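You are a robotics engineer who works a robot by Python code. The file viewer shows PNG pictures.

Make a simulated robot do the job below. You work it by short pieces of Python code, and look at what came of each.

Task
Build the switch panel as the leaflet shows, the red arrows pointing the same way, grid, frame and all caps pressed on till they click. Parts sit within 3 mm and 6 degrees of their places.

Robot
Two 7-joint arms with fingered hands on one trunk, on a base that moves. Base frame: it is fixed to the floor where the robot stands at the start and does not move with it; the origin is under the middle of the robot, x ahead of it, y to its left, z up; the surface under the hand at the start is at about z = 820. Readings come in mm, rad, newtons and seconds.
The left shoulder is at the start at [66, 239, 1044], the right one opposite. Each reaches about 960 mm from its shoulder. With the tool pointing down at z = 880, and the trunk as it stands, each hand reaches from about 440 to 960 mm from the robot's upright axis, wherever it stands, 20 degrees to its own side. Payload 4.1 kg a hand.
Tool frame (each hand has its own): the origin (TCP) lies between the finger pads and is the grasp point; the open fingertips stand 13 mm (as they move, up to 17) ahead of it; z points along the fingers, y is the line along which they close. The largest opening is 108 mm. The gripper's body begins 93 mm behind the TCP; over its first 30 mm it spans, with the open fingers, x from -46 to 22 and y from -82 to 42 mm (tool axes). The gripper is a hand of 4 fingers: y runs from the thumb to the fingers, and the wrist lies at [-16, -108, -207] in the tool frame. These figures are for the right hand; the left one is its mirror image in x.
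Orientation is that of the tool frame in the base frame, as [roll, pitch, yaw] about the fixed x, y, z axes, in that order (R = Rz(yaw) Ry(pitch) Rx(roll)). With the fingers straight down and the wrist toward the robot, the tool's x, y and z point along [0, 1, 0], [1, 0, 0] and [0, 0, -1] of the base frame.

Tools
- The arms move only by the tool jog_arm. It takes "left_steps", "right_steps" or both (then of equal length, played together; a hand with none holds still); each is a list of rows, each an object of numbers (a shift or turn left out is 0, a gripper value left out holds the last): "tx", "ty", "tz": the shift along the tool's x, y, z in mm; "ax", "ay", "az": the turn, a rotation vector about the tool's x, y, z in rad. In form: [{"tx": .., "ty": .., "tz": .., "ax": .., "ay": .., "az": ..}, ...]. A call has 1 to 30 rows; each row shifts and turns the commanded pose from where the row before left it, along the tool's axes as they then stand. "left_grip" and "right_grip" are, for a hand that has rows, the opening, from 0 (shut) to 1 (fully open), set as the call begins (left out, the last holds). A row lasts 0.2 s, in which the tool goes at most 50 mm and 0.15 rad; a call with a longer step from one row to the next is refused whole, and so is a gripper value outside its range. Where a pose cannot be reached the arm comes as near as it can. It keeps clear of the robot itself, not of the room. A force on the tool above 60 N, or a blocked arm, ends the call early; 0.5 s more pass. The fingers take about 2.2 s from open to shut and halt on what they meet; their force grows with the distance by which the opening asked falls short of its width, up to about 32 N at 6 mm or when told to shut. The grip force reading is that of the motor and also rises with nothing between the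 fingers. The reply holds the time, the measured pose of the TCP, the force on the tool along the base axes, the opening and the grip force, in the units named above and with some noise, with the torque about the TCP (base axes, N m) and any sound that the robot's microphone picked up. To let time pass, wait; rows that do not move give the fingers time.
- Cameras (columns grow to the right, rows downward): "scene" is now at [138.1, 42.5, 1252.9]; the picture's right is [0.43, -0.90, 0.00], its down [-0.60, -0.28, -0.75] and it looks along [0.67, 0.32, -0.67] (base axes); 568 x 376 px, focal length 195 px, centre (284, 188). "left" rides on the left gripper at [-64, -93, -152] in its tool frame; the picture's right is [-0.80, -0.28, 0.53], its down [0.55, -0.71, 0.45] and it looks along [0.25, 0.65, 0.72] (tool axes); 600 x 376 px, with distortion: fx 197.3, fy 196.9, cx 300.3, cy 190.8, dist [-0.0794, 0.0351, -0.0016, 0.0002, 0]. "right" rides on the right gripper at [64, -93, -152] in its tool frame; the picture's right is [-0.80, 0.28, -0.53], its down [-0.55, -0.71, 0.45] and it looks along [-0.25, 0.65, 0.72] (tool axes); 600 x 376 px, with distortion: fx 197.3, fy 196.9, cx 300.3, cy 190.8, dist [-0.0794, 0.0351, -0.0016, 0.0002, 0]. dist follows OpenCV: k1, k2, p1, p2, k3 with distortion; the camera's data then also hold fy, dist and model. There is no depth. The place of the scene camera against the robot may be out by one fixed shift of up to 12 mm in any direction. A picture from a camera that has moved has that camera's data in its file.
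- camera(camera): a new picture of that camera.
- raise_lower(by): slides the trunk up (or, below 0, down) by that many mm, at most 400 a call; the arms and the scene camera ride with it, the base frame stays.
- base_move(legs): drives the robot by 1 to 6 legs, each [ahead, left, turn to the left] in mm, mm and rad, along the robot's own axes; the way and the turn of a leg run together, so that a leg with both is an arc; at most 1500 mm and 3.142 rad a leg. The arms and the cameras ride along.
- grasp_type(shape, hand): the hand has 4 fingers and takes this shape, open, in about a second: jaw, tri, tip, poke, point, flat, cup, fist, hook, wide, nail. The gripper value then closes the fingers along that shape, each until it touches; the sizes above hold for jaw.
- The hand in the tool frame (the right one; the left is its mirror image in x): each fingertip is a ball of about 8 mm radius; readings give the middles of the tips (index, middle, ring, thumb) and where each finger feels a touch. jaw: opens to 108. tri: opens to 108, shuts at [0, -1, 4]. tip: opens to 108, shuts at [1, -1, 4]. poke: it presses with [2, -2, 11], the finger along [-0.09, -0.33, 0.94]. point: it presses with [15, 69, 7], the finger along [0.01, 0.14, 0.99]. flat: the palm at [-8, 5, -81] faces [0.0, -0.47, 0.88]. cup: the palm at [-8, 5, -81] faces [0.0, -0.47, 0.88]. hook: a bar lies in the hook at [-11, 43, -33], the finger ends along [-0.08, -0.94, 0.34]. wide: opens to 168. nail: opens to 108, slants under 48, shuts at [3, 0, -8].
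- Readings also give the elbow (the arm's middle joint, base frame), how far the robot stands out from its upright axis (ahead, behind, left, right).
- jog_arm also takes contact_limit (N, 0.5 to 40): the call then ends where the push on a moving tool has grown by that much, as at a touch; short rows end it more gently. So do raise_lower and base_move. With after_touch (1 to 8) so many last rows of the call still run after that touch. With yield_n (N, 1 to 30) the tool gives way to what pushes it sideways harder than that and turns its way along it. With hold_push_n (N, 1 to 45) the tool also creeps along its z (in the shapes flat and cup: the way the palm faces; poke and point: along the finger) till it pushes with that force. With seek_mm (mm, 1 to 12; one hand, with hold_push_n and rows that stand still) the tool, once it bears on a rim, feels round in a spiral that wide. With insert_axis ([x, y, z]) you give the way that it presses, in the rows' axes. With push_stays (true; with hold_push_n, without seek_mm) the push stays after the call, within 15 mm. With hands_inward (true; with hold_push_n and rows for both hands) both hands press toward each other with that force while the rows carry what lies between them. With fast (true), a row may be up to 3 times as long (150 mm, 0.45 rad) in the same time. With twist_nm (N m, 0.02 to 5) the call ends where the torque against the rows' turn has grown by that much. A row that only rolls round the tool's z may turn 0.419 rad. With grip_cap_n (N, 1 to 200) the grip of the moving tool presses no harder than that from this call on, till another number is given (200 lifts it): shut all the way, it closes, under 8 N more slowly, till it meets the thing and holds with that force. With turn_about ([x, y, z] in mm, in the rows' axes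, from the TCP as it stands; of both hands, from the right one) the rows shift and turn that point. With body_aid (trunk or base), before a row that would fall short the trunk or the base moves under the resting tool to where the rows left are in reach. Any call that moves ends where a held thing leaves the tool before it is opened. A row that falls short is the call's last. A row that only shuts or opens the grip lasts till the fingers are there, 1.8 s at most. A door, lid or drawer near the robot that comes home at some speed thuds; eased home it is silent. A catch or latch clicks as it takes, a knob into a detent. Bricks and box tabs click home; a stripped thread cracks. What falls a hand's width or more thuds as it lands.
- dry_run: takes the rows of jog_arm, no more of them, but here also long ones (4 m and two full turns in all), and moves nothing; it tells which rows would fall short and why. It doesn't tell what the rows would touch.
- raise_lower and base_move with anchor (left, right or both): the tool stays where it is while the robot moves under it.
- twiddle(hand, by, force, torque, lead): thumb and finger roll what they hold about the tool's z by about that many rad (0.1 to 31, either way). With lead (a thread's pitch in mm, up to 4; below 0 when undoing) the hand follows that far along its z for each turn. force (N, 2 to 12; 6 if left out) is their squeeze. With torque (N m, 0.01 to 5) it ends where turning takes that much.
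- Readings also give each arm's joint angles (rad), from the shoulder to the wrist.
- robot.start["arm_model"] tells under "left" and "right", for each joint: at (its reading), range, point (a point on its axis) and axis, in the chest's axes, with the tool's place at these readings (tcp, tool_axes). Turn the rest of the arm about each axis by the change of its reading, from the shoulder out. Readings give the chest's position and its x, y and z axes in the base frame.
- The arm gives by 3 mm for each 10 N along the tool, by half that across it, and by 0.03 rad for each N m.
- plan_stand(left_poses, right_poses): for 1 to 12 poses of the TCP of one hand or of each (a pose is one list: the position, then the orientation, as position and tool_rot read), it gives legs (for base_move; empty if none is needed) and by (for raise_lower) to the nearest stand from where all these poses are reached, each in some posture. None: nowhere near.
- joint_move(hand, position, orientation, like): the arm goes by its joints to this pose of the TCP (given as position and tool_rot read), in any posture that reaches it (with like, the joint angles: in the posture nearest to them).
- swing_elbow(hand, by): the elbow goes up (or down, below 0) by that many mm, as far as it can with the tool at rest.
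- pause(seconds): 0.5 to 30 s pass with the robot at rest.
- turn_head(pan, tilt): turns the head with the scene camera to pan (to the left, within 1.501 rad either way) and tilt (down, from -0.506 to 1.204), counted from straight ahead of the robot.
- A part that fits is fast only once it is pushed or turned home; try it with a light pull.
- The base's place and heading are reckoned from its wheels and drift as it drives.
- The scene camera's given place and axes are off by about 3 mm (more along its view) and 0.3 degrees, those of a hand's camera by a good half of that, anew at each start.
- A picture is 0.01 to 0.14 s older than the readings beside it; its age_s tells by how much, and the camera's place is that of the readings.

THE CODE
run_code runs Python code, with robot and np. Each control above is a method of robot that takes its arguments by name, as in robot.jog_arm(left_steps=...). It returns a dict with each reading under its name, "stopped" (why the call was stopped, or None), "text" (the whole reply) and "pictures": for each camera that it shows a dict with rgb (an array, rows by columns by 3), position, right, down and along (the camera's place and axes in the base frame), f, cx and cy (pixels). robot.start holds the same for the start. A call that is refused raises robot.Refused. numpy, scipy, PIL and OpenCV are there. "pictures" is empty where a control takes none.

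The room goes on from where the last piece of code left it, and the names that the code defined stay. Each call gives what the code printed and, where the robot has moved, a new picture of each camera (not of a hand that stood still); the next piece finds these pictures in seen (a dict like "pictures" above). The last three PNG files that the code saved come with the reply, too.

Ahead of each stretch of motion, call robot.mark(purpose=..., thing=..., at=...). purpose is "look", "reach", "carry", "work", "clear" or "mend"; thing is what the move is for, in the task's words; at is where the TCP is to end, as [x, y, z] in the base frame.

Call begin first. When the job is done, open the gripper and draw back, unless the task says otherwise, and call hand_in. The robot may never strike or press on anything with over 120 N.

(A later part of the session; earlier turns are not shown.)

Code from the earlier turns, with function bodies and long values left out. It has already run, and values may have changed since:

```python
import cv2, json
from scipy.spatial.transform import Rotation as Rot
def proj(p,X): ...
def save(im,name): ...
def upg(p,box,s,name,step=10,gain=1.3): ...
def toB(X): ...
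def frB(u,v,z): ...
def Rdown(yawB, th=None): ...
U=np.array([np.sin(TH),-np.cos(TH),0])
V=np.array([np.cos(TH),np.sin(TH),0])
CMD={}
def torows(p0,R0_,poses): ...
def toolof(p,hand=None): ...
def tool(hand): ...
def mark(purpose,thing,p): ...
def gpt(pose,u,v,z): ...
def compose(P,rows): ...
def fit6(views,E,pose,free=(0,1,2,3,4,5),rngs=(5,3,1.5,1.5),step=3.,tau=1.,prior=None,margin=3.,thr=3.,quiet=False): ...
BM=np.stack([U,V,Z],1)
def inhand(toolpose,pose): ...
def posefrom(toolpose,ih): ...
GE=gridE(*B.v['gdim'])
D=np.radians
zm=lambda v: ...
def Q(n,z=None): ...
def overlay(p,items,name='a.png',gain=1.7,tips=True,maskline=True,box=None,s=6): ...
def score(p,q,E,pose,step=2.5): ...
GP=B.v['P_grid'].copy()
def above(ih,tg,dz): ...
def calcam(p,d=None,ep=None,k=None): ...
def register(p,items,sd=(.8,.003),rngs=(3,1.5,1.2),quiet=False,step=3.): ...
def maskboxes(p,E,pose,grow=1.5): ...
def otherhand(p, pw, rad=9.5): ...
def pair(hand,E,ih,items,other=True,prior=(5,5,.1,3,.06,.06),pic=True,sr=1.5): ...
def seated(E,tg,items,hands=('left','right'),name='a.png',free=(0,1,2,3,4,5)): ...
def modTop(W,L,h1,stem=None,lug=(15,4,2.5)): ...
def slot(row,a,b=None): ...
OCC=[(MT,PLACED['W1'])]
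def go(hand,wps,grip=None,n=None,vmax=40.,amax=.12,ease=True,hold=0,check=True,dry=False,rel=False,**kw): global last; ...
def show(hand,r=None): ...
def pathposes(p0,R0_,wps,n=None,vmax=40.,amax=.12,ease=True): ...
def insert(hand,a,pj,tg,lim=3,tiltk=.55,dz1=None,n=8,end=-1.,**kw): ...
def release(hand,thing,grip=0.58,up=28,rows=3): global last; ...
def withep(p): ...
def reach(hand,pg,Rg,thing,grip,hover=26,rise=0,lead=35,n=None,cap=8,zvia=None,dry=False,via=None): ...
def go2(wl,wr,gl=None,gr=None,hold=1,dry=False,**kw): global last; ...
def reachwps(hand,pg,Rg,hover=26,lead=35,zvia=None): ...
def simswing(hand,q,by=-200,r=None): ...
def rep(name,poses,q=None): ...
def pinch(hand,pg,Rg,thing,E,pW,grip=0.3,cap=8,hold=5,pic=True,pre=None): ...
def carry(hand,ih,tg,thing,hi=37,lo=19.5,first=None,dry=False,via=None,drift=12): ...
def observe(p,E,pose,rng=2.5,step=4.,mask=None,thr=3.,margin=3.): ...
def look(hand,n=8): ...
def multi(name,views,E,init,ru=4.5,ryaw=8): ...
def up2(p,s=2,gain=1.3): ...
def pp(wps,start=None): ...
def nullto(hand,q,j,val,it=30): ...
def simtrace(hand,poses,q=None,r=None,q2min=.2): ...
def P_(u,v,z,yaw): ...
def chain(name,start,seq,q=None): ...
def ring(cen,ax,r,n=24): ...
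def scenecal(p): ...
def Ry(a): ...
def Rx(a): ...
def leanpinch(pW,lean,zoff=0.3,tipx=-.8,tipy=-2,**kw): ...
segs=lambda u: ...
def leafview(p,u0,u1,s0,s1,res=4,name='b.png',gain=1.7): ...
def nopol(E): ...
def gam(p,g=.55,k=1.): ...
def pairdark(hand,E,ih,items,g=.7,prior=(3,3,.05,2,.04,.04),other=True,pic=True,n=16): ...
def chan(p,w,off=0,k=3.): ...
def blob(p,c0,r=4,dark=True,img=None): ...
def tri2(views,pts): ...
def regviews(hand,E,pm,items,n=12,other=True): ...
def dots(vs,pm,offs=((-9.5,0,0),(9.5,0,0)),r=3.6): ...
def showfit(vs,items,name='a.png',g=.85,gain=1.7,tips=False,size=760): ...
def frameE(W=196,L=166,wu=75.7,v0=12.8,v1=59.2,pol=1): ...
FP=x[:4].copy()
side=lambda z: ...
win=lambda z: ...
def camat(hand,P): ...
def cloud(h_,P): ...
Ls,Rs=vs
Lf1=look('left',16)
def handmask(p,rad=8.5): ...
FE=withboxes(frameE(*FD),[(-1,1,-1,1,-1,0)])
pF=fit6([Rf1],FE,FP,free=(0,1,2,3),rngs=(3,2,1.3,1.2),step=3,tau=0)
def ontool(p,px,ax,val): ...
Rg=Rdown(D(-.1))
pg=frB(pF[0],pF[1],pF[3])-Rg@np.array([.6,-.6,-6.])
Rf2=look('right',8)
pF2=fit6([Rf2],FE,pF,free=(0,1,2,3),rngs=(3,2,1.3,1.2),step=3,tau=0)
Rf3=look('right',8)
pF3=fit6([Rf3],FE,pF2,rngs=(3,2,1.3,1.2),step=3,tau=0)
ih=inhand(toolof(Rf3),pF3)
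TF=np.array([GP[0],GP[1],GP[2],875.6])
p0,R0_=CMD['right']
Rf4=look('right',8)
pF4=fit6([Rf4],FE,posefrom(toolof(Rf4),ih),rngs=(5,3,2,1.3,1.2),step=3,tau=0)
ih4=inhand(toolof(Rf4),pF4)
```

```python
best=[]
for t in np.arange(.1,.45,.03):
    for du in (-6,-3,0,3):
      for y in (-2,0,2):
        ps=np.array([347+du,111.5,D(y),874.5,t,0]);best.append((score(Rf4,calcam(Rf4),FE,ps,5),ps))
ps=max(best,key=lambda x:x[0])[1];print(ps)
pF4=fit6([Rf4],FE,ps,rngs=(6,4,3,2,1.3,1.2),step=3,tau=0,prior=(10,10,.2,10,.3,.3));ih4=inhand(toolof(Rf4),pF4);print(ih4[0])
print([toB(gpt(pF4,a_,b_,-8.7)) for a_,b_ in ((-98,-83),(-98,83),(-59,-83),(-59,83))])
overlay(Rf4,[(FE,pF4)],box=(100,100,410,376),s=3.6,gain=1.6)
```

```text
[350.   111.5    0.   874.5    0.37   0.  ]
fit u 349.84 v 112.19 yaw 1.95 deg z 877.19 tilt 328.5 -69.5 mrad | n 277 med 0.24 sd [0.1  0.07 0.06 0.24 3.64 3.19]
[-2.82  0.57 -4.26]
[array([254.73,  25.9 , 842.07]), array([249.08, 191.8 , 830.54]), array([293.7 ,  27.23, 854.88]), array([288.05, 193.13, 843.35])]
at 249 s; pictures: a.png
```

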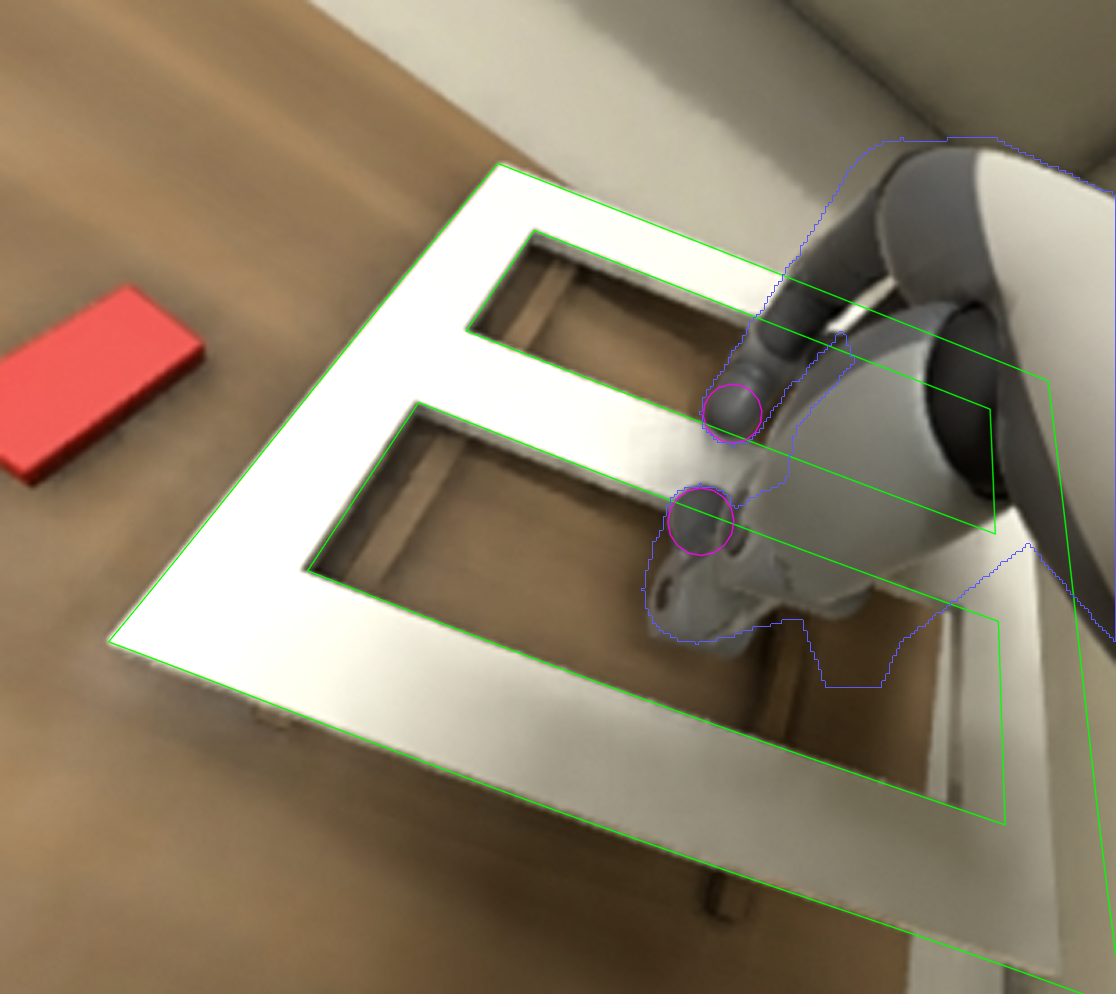

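```python
p0,R0_=CMD['right'];pt=p0.copy();pt[2]=843.5
mark('mend','frame',pt)
go('right',[(pt+[0,0,8],R0_,4.5),(pt,R0_,2.5)],ease=False,contact_limit=4,check=False)
Rf5=look('right',8);Rf5['occ']=[]
pF5=fit6([Rf5],FE,np.r_[FP,0,0],rngs=(8,6,4,3,2,1.3,1.2),step=3,tau=0);print(inhand(toolof(Rf5),pF5)[0])
overlay(Rf5,[(FE,pF5)],box=(100,100,410,376),s=3.6,gain=1.6);None
```

```text
right t 251.3 | B [348.52 110.29 846.14] yaw 0.15 lean [3. 2.] F [-0.2  0.6  3.1] Tq [-0.01  0.01  0.  ] w 2.7 gf 10.2
    q [0.361, 0.445, -0.29, 1.719, 0.281, -1.311, 0.438] elb [ 431. -319.  954.] tips [[3.4, 4.8, -9.4], [2.6, -5.6, -10.1]]
   >> stopped in row 8 (right hand): the force on the tool changed by as much as was asked; the commanded pose now lies on the row's line, as far along as the tool got
fit u 348.21 v 110.43 yaw 2.52 deg z 848.22 tilt 0.7 0.2 mrad | n 341 med 0.11 sd [0.06 0.05 0.04 0.09 2.1  1.96]
[ 0.31  0.15 -2.08]
at 251 s; pictures: scene, right, a.png
```

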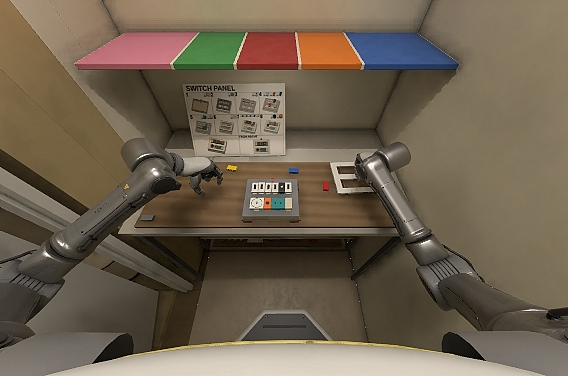

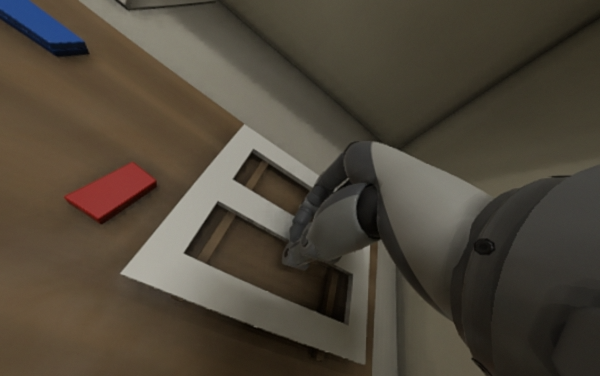

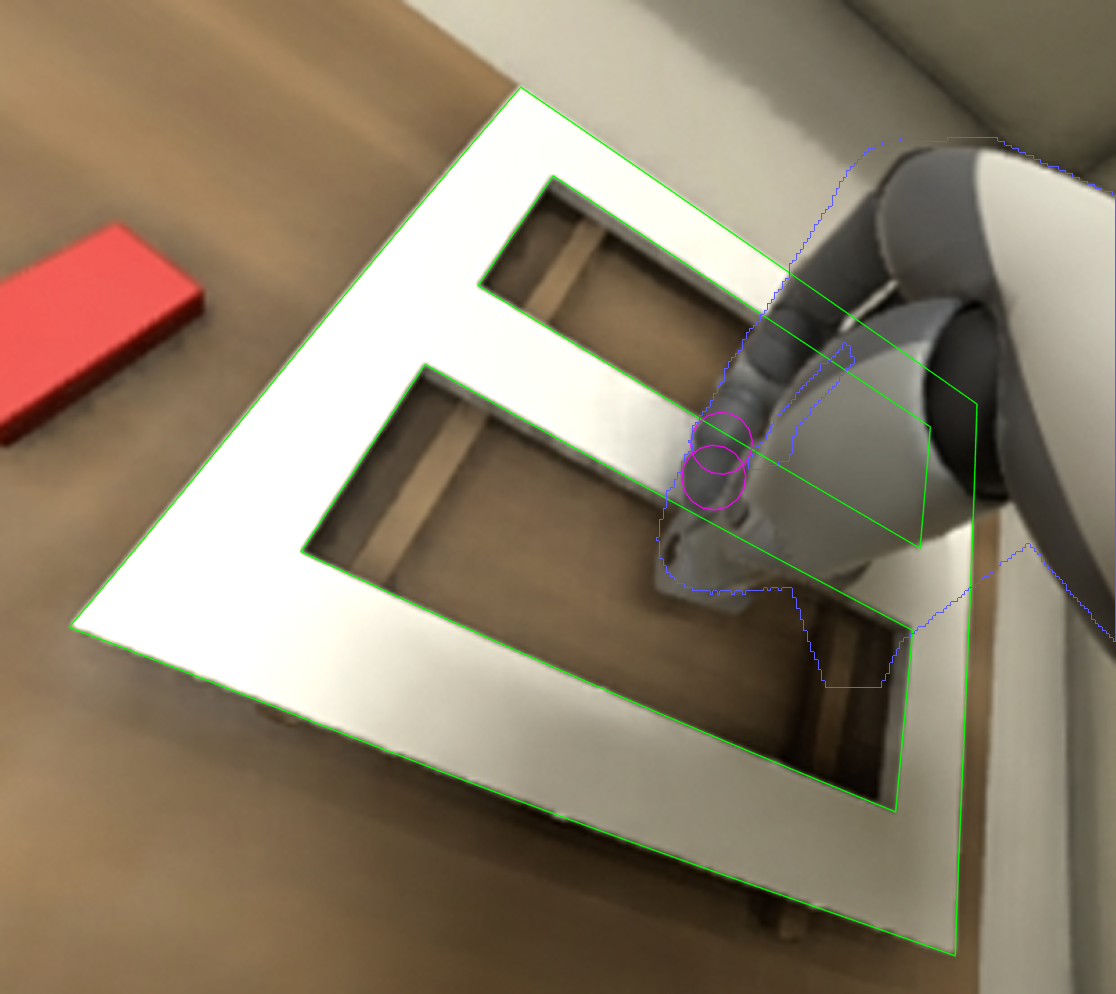

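```python
p0,R0_=CMD['right'];Rg=Rdown(pF5[2]);ph=frB(pF5[0],pF5[1],849+24)
mark('mend','frame',ph)
go('right',[(p0+[0,0,8],R0_,8),(ph,Rg,12)],check=False,ease=False)
last=robot.grasp_type(shape='tri',hand='right');show('right')
Rf6=look('right',8);Rf6['occ']=[]
pF6=fit6([Rf6],FE,pF5,free=(0,1,2,3),rngs=(3,2,1.3,1.2),step=3,tau=0);print(inhand(toolof(Rf6),pF6)[0])
overlay(Rf6,[(FE,pF6)],box=(100,100,410,376),s=3.6,gain=1.6);None
```

```text
right t 252.3 | B [349.3  109.91 852.12] yaw -0.08 lean [ 2. -2.] F [-1.1  0.1  0. ] Tq [0.01 0.03 0.  ] w 6.3 gf 0.1
    q [0.365, 0.449, -0.284, 1.73, 0.284, -1.33, 0.442] elb [ 431. -317.  961.] tips [[2.9, 10.5, -7.5], [1.4, -10.9, -8.7]]
   >> stopped in row 3 (right hand): the held thing left the tool; the commanded pose is now the measured one
right t 253.2 | B [346.49 116.21 854.17] yaw 0.01 lean [ 0. -3.] F [-2.8 10.1  5.2] Tq [-0.2   0.   -0.11] w 104.1 gf 0.1
    q [0.375, 0.449, -0.284, 1.726, 0.29, -1.335, 0.442] elb [ 430. -313.  960.] tips [[7.2, 59.3, 3.9], [-10.2, 57.3, 4.9], [-26.4, -8.3, -59.5], [-4.5, -42.2, 6.3]]
   >> right_touch: [-, -, -, [-2.6, -51.0, 6.0]]
fit u 349.09 v 113.81 yaw 5.11 deg z 846.78 tilt 0.7 0.2 mrad | n 112 med 0.06 sd [0.05 0.23 0.07 0.15 0.   0.  ]
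[-2.59 -2.38  7.39]
at 253 s; pictures: scene, right, a.png
```

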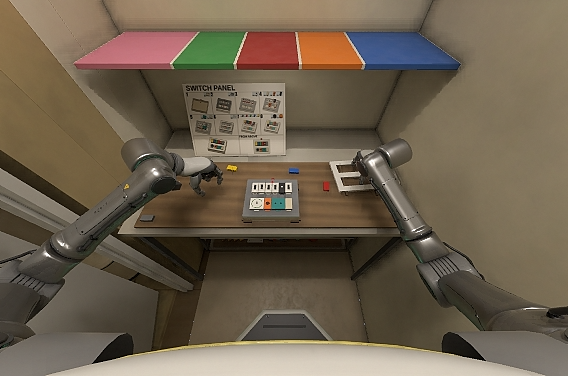

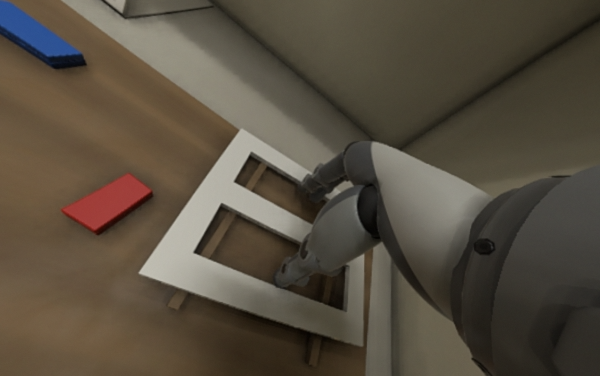

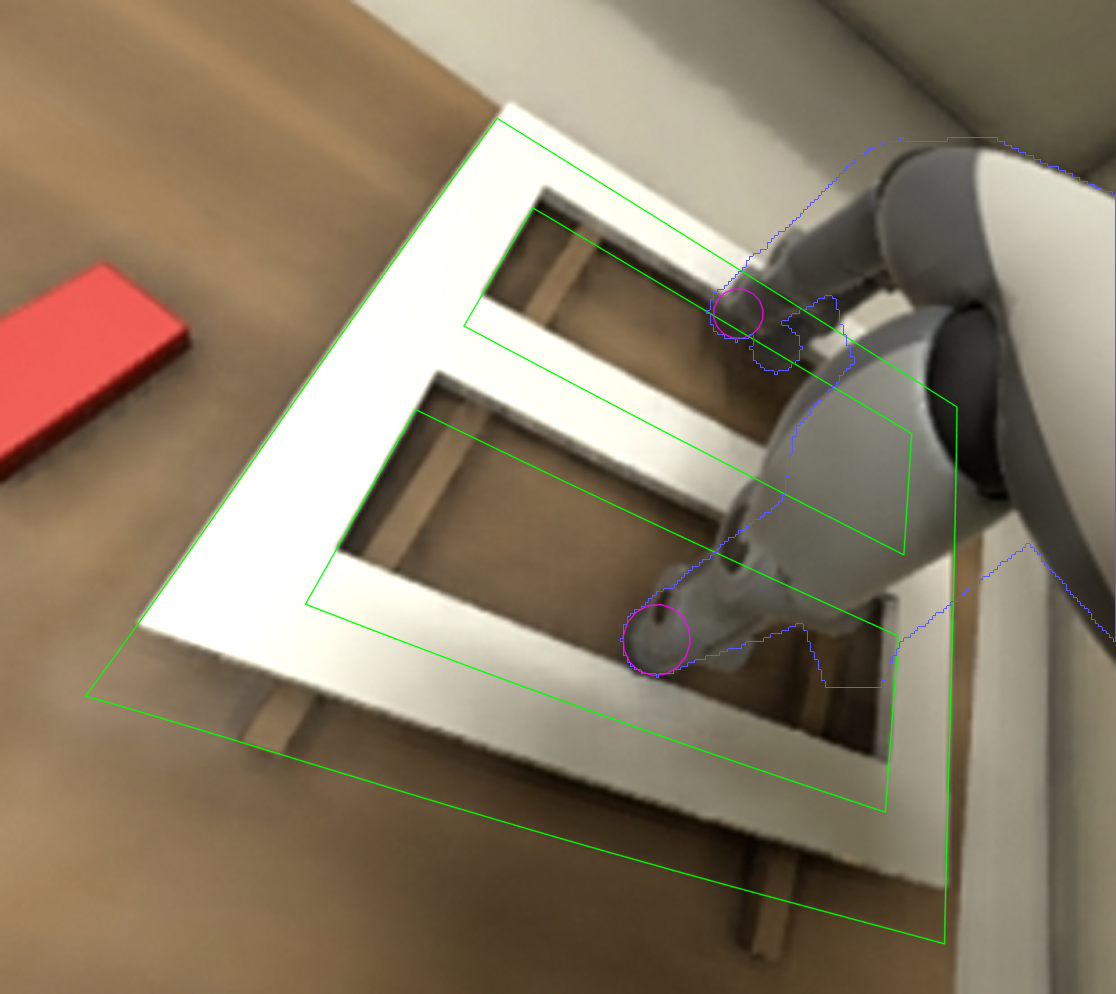

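```python
best=[]
for dv in np.arange(8,24,2):
    for du in (-4,-2,0,2):
      for y in (0,1.5,3,4.5):
        ps=np.array([348+du,110.4+dv,D(y),849,0,0]);best.append((score(Rf6,calcam(Rf6),FE,ps,6),ps))
ps=max(best,key=lambda x:x[0])[1];print(ps)
pF6=fit6([Rf6],FE,ps,rngs=(4,3,2,1.3,1.2),step=3,tau=0);print(inhand(toolof(Rf6),pF6)[0])
overlay(Rf6,[(FE,pF6)],box=(100,100,410,376),s=3.6,gain=1.6);print(toB(CMD['right'][0]))
```

```text
[348.   124.4    0.08 849.     0.     0.  ]
fit u 348.15 v 124.84 yaw 5.09 deg z 846.53 tilt -3.7 -17.7 mrad | n 345 med 0.13 sd [0.06 0.06 0.05 0.12 2.42 2.27]
[-1.66  8.65  7.62]
[349.3  109.91 852.12]
at 253 s; pictures: a.png
```

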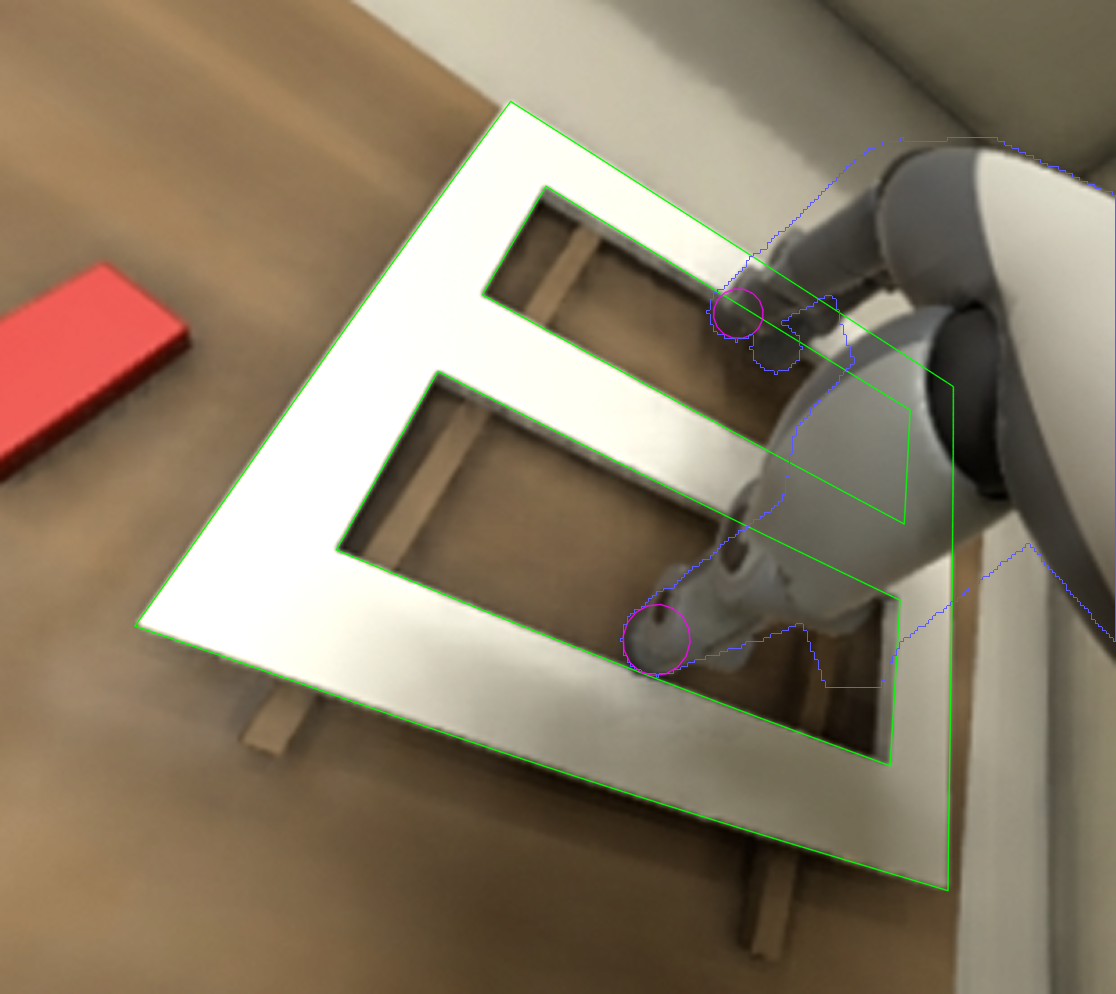

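```python
pm,Rm=tool('right');c0=CMD['right']
Rg=Rdown(pF6[2]);pg=frB(348.3,124.5,851.5)
mark('mend','frame',pg)
poses=[c0,c0]+pathposes(*c0,[(pg,Rg)],n=5,ease=False)+[(pg,Rg)]
rows=torows(*c0,poses);last=robot.jog_arm(right_steps=rows,right_grip=0.42,grip_cap_n=20);CMD['right']=compose(c0,rows);show('right')
Rf7=look('right',8);Rf7['occ']=[]
pF7=fit6([Rf7],FE,pF6,rngs=(4,3,2,1.3,1.2),step=3,tau=0);print(inhand(toolof(Rf7),pF7)[0])
overlay(Rf7,[(FE,pF7)],box=(100,100,410,376),s=3.6,gain=1.6);None
```

```text
right t 255.3 | B [347.22 124.76 852.57] yaw 5.24 lean [-3. -2.] F [-0.1  0.4 -0.3] Tq [ 0.    0.01 -0.01] w 45.3 gf 0.0
    q [0.401, 0.471, -0.291, 1.679, 0.375, -1.283, 0.351] elb [ 437. -305.  966.] tips [[9.8, 30.0, 3.7], [-9.9, 30.4, 4.1], [-26.4, -8.3, -59.5], [-3.0, -31.1, 3.5]]
fit u 351.38 v 120.16 yaw -0.19 deg z 848.49 tilt 0.9 -14.5 mrad | n 334 med 0.14 sd [0.07 0.06 0.05 0.1  2.1  2.06]
[-3.74 -4.96  4.08]
at 255 s; pictures: scene, right, a.png
```

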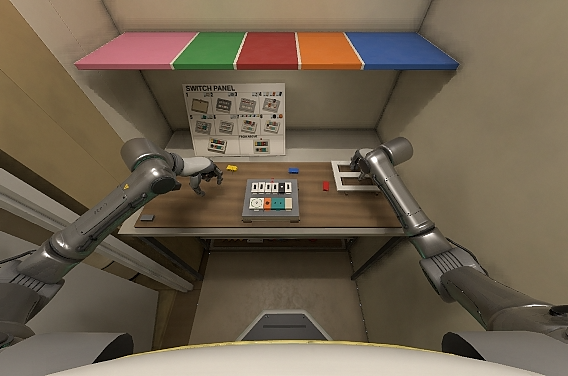

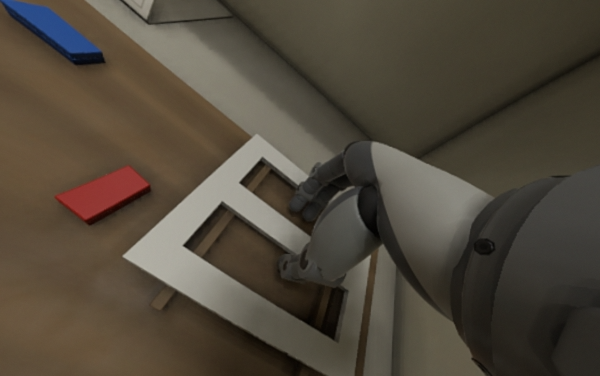

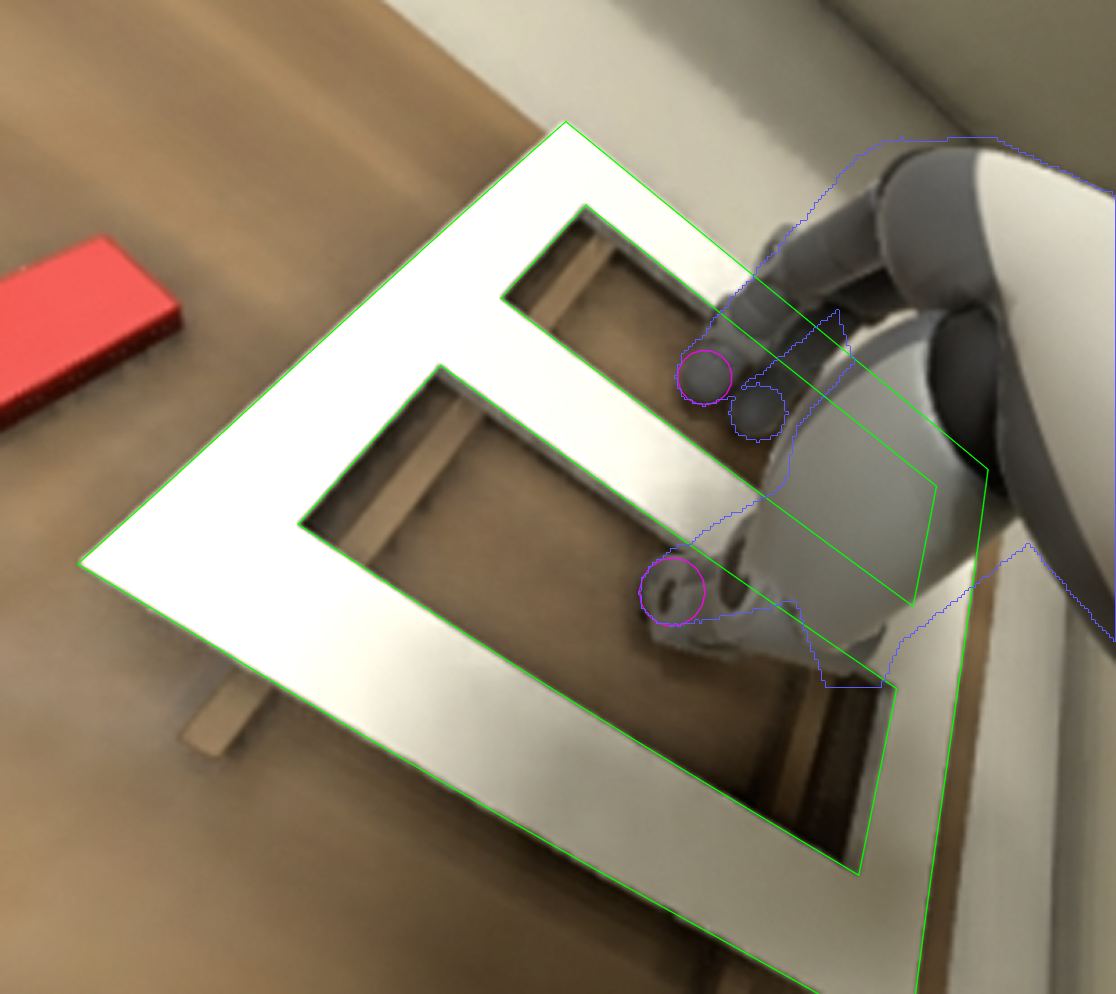

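```python
Rg=Rdown(pF7[2]);pg=frB(pF7[0],pF7[1],pF7[3])-Rg@np.array([-.5,-.7,1.6])
mark('reach','frame',pg)
r=go('right',[(pg,Rg)],n=3,ease=False,rel=True,contact_limit=4,check=False)
Rf8=look('right',8);Rf8['occ']=[]
pF8=fit6([Rf8],FE,pF7,rngs=(4,3,2,1.3,1.2),step=3,tau=0);ih=inhand(toolof(Rf8),pF8);print(ih[0])
if not r['stopped'] and np.abs(ih[0]-[-.5,-.7,1.6]).max()<2:
    go('right',[],grip=0.05,grip_cap_n=20,hold=5)
    Rf9=look('right',8);Rf9['occ']=[]
    pF9=fit6([Rf9],FE,pF8,rngs=(4,3,2,1.3,1.2),step=3,tau=0);ih=inhand(toolof(Rf9),pF9);print(ih[0])
    overlay(Rf9,[(FE,pF9)],box=(240,160,360,310),s=7,gain=1.7)
```

```text
right t 256.3 | B [352.09 121.   851.07] yaw -0.40 lean [3. 3.] F [ 0.3 -0.6 -0.9] Tq [-0.02 -0.02 -0.01] w 45.6 gf 0.0
    q [0.384, 0.445, -0.284, 1.688, 0.284, -1.306, 0.435] elb [ 429. -313.  960.] tips [[9.8, 30.0, 3.7], [-9.9, 30.4, 4.1], [-26.4, -8.3, -59.5], [-3.0, -31.1, 3.5]]
    meas-cmd [0.13 0.41 2.05] [-1. -1.  1.]
fit u 351.75 v 120.12 yaw -0.29 deg z 849.08 tilt -0.4 -15.5 mrad | n 350 med 0.13 sd [0.06 0.05 0.04 0.1  2.22 2.06]
[ 0.34 -0.89  1.99]
right t 258.8 | B [351.69 121.92 848.71] yaw -0.34 lean [4. 3.] F [0.1 0.1 0.5] Tq [0.03 0.01 0.  ] w 21.3 gf 20.0
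    q [0.384, 0.445, -0.286, 1.688, 0.283, -1.306, 0.436] elb [ 429. -313.  960.] tips [[10.2, 17.2, 3.6], [-9.3, 16.5, 4.2], [-26.7, -4.1, -71.3], [-1.1, -17.9, 2.1]]
   >> right_mean force: [0.18, 0.14, -0.05]
   >> right_touch: [[9.7, 11.6, 3.9], [-9.1, 12.0, 4.2], -, [-1.2, -13.2, 3.1]]
    meas-cmd [-0.34  1.12 -1.34] [-0. -1. -0.]
fit u 350.98 v 121.43 yaw -0.49 deg z 847.36 tilt -1.0 -17.1 mrad | n 334 med 0.12 sd [0.06 0.05 0.04 0.1  2.27 2.06]
[ 0.72 -0.5   1.35]
at 259 s; pictures: scene, right, a.png
```

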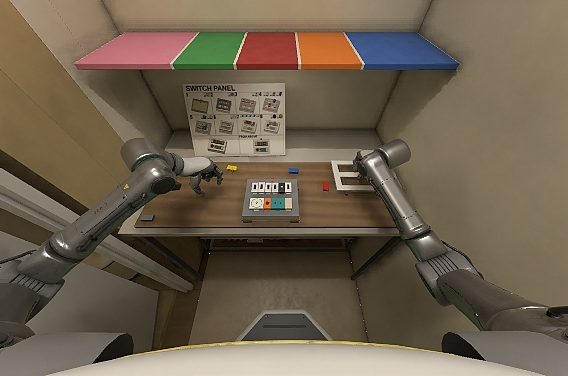

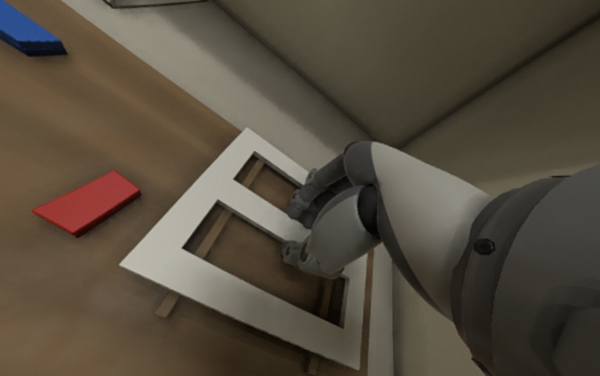

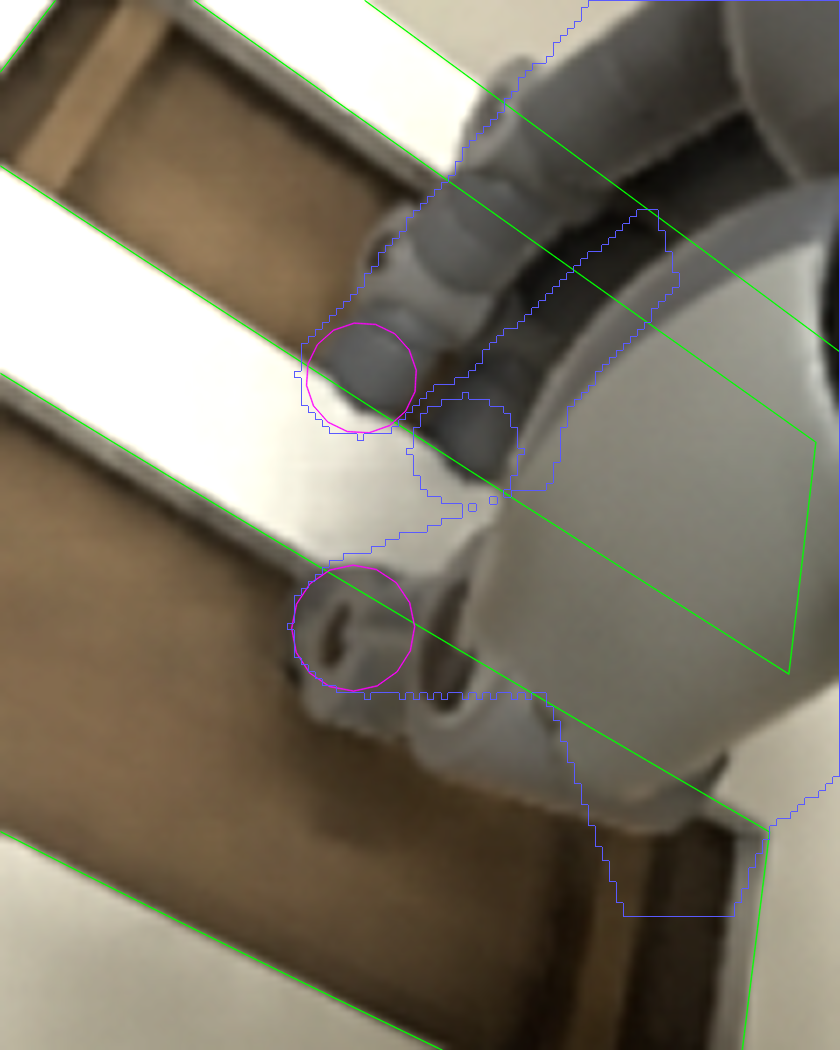

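```python
mark('carry','frame',above(ih,TF,0)[0])
p0,R0_=CMD['right']
r=go('right',[(p0+[0,0,7]+1*V,R0_,4),(p0+[0,0,30]+1*V,R0_,10)],hold=1)
def fitframe(hand='right',ih_=None,n=8,show_=True):
    p=look(hand,n);p['occ']=[]
    ps=fit6([p],FE,posefrom(toolof(p),ih_),rngs=(5,3,2,1.3,1.2),step=3,tau=0);i2=inhand(toolof(p),ps);print('in hand',i2[0],Rot.from_matrix(i2[1]@Rdown(0).T@BM).as_rotvec()*1e3)
    if show_: overlay(p,[(FE,ps)],box=(100,100,410,376),s=3.6,gain=1.6)
    return p,ps,i2
Rf10,pF10,ih10=fitframe('right',ih)
```

```text
right sim: err 0.0 limit margin 0.62 q [ 0.41  0.46 -0.27  1.74  0.31 -1.38  0.44] elbow [ 436. -299.  968.] hand[R,L,shelf,table,leaf] [137. 801. 203.   0.  60.] elb [104. 979. 530. 199. 555.] rows 6
right t 260.5 | B [351.76 120.68 878.94] yaw -0.22 lean [5. 2.] F [ 0.3  0.1 -0.6] Tq [0.03 0.01 0.  ] w 20.9 gf 19.5
    q [0.408, 0.459, -0.271, 1.74, 0.305, -1.377, 0.44] elb [ 438. -304.  966.] tips [[10.2, 17.2, 3.6], [-9.3, 16.5, 4.2], [-26.7, -4.1, -71.3], [-1.1, -17.9, 2.1]]
   >> right_touch: [[10.0, 11.6, 3.7], [-9.7, 12.4, 4.1], -, [-0.8, -13.0, 3.6]]
    meas-cmd [-0.1  -1.68 -0.44] [ 0. -2. -2.]
fit u 351.09 v 120.09 yaw -0.23 deg z 877.51 tilt -15.1 -25.2 mrad | n 319 med 0.14 sd [0.07 0.07 0.05 0.12 2.45 2.22]
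in hand [ 0.67 -0.6   1.42] [27.47 20.08  0.04]
at 260 s; pictures: scene, right, a.png
```

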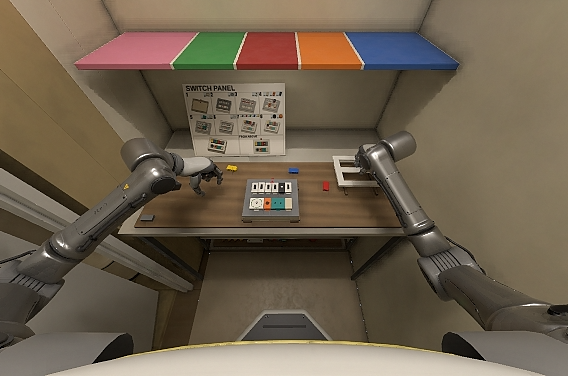

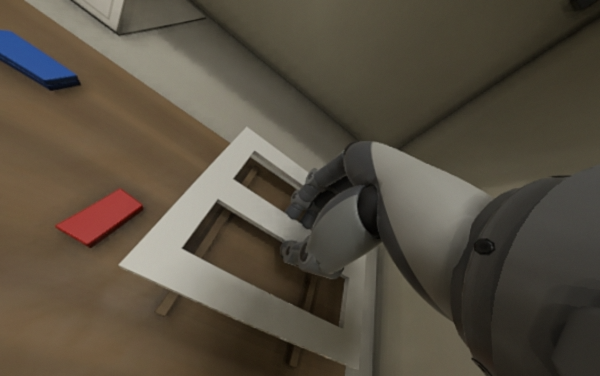

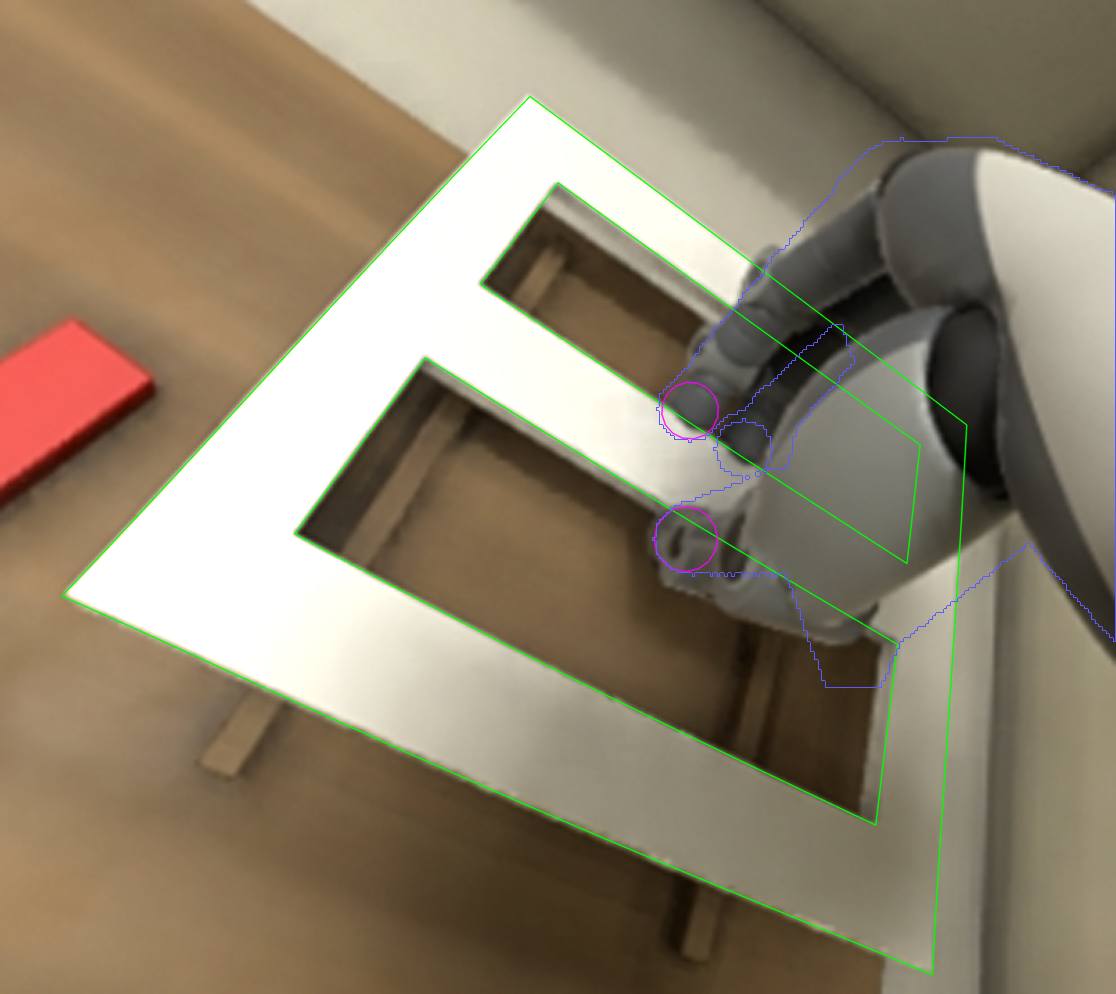

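```python
ih=ih10
p0,R0_=CMD['right'];h1=above(ih,TF,34);h2=above(ih,TF,19.5);d=h1[0]-p0;d[2]=0;d/=np.linalg.norm(d)
wps=[(p0+[0,0,24]+30*d,R0_,22),(h1[0]-30*d+[0,0,3],h1[1],36),(h1[0],h1[1],16),(h2[0],h2[1],6)]
q,E,em,lm=simtrace('right',pathposes(p0,R0_,wps));print(E[:,0].round())
r=go('right',wps,hold=1)
Rf11,pF11,ih11=fitframe('right',ih)
Lf11=look('left',12)
upg(Lf11,(295,30,495,210),6,'b.png',gain=1.5)
```

```text
[434. 430. 424. 409. 392. 374. 356. 337. 330. 326. 321. 315. 311. 308. 307. 308. 309. 309.]
right sim: err 0.0 limit margin 0.25 q [ 0.45 -0.04 -0.83  1.8  -0.26 -1.72  0.88] elbow [ 234. -307.  933.] hand[R,L,shelf,table,leaf] [140. 445. 180.   5.  76.] elb [106. 779. 526. 183. 537.] rows 19
right t 265.5 | B [ -0.51  -3.81 895.8 ] yaw -0.02 lean [20. 28.] F [-0.2  0.2 -2. ] Tq [-0.01  0.    0.01] w 20.7 gf 20.1
    q [0.679, 0.218, -1.094, 1.89, 0.047, -1.759, 1.281] elb [ 311. -228.  983.] tips [[10.2, 17.2, 3.6], [-9.3, 16.5, 4.2], [-26.7, -4.1, -71.3], [-1.1, -18.0, 2.7]]
   >> right_touch: [[9.6, 11.5, 3.4], [-9.1, 11.8, 4.6], -, [-0.2, -12.8, 3.0]]
    meas-cmd [ 1.17  0.27 -0.75] [-0.  0.  0.]
fit u -1.29 v -4.25 yaw 0.06 deg z 894.33 tilt -2.9 1.9 mrad | n 331 med 0.13 sd [0.06 0.07 0.05 0.11 2.48 2.17]
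in hand [ 0.81 -0.48  1.44] [25.71 22.47 -1.77]
at 266 s; pictures: scene, right, a.png, b.png
```

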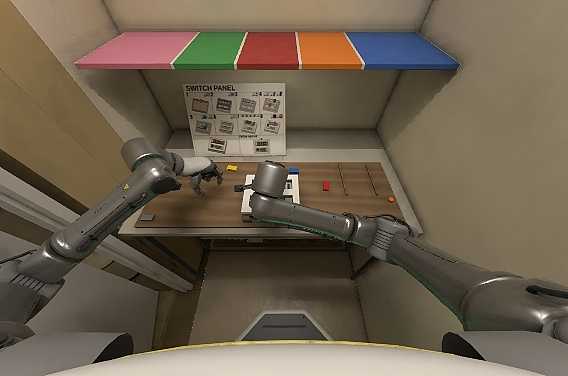

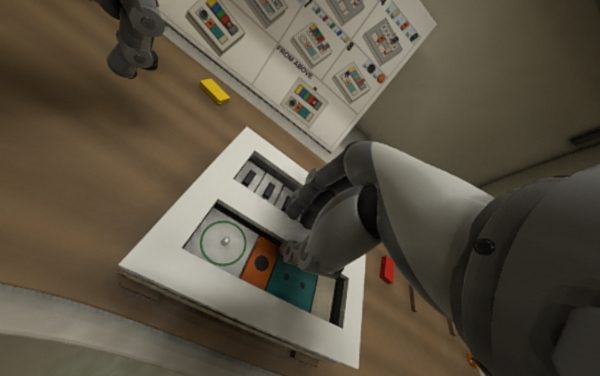

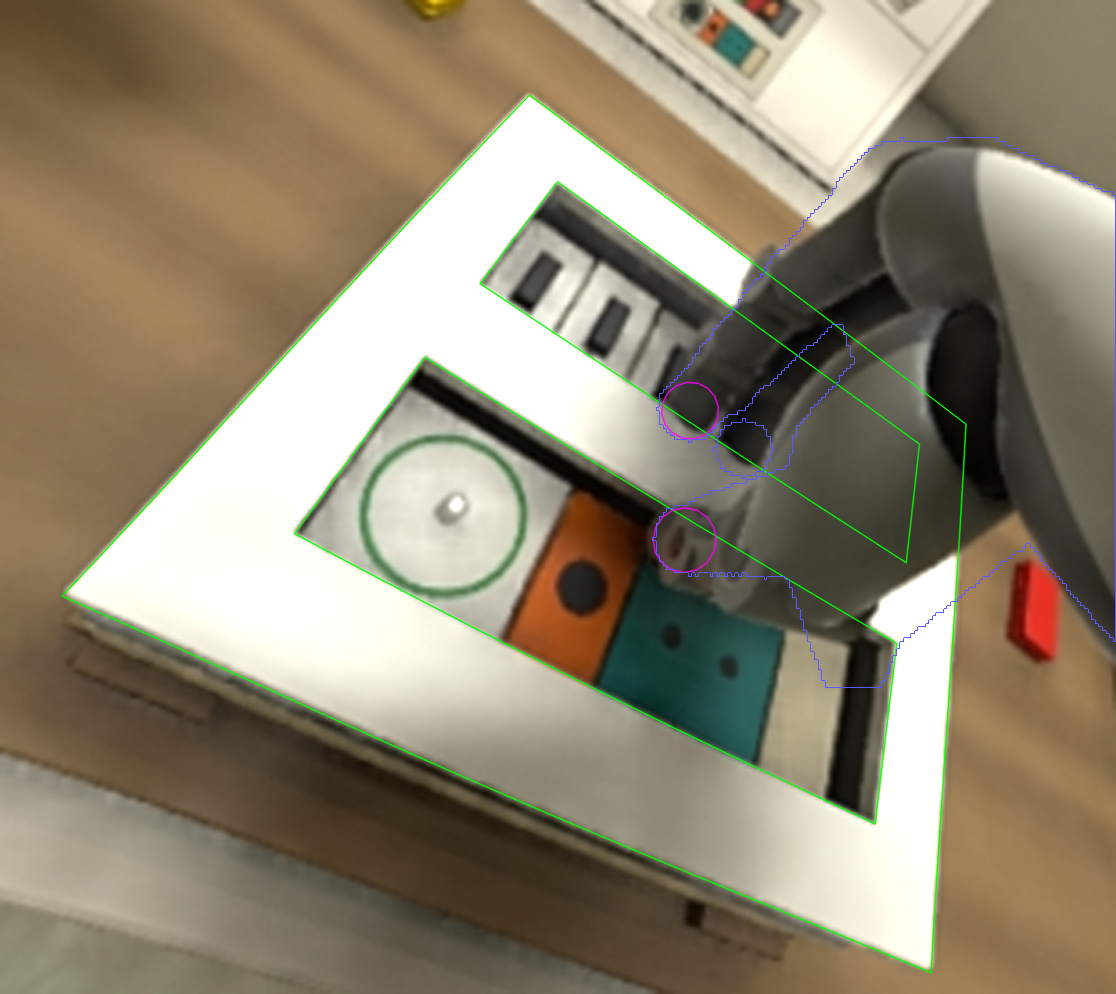

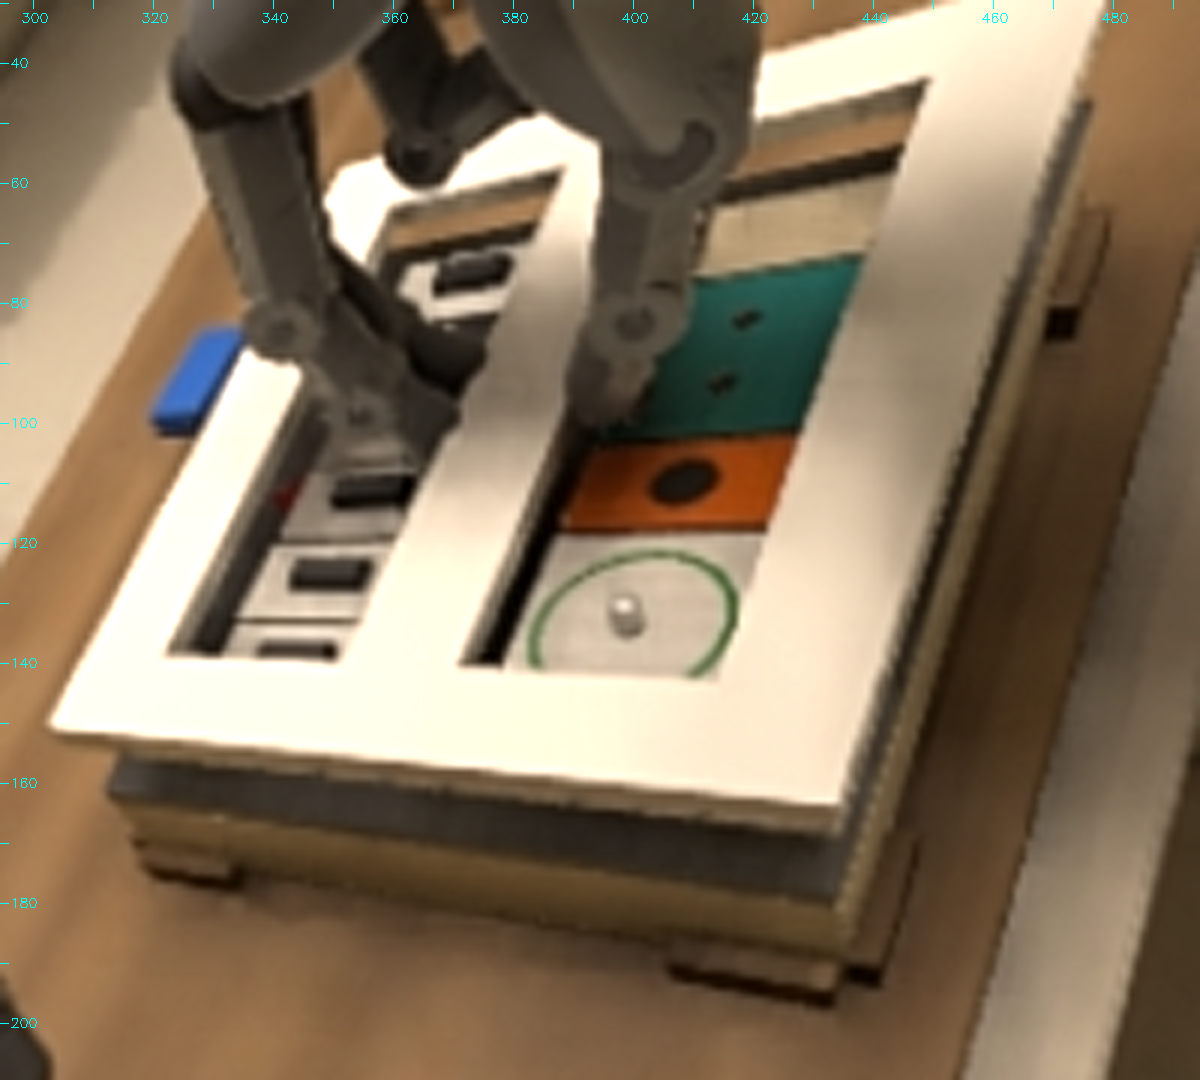

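```python
def circE(cu,cv,r,z=0,pol=0,n=16,hole=False,L=5.4,tag=0):
    E=[]
    for t in np.arange(n)*2*np.pi/n:
        nr=np.array([np.cos(t),np.sin(t)]);tn=np.array([-nr[1],nr[0]]);c_=np.array([cu,cv])+r*nr
        E.append((np.array([np.r_[c_-tn*L/2,z],np.r_[c_+tn*L/2,z]]),nr*(-1 if hole else 1),pol,tag))
    return E
def ortho(p,z,u0=-110,u1=106,v0=-98,v1=88,res=5,gain=1.6):
    q=calcam(p);UU,VV=np.meshgrid(np.arange(u0,u1,1/res)+.5/res,np.arange(v1,v0,-1/res)-.5/res)
    X=frB(0,0,z)+UU[...,None]*U+VV[...,None]*V;a=proj(q,X.reshape(-1,3)).reshape(*UU.shape,2).astype(np.float32)
    return np.clip(cv2.remap(p['rgbf'],a[...,0],a[...,1],cv2.INTER_CUBIC)*gain,0,255).astype(np.uint8)
for p in (Lf1,):
    p['occ']=list(OCC);m0=handmask(p);p['mask']=m0.copy()
    for E_,ps in OCC: p['mask']=p['mask']|maskboxes(p,E_,ps,1)
    register(p,[(GE,GP)]);p['mask']=m0
save(ortho(Lf1,876.6,gain=1.3),'a.png');save(ortho(Rs,876.6,gain=1.5),'b.png');save(ortho(Ls,876.6,gain=1.3),'c.png')
print(Lf1['position']-Lf11['position'],Lf1['along']-Lf11['along'])
```

```text
reg left [ 0.73 -0.11 -1.1 ] [-2.33  1.11 -0.32] n 236 med 0.08
[2.3 0.2 0.6] [-0. -0. -0.]
at 266 s; pictures: a.png, b.png, c.png
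```

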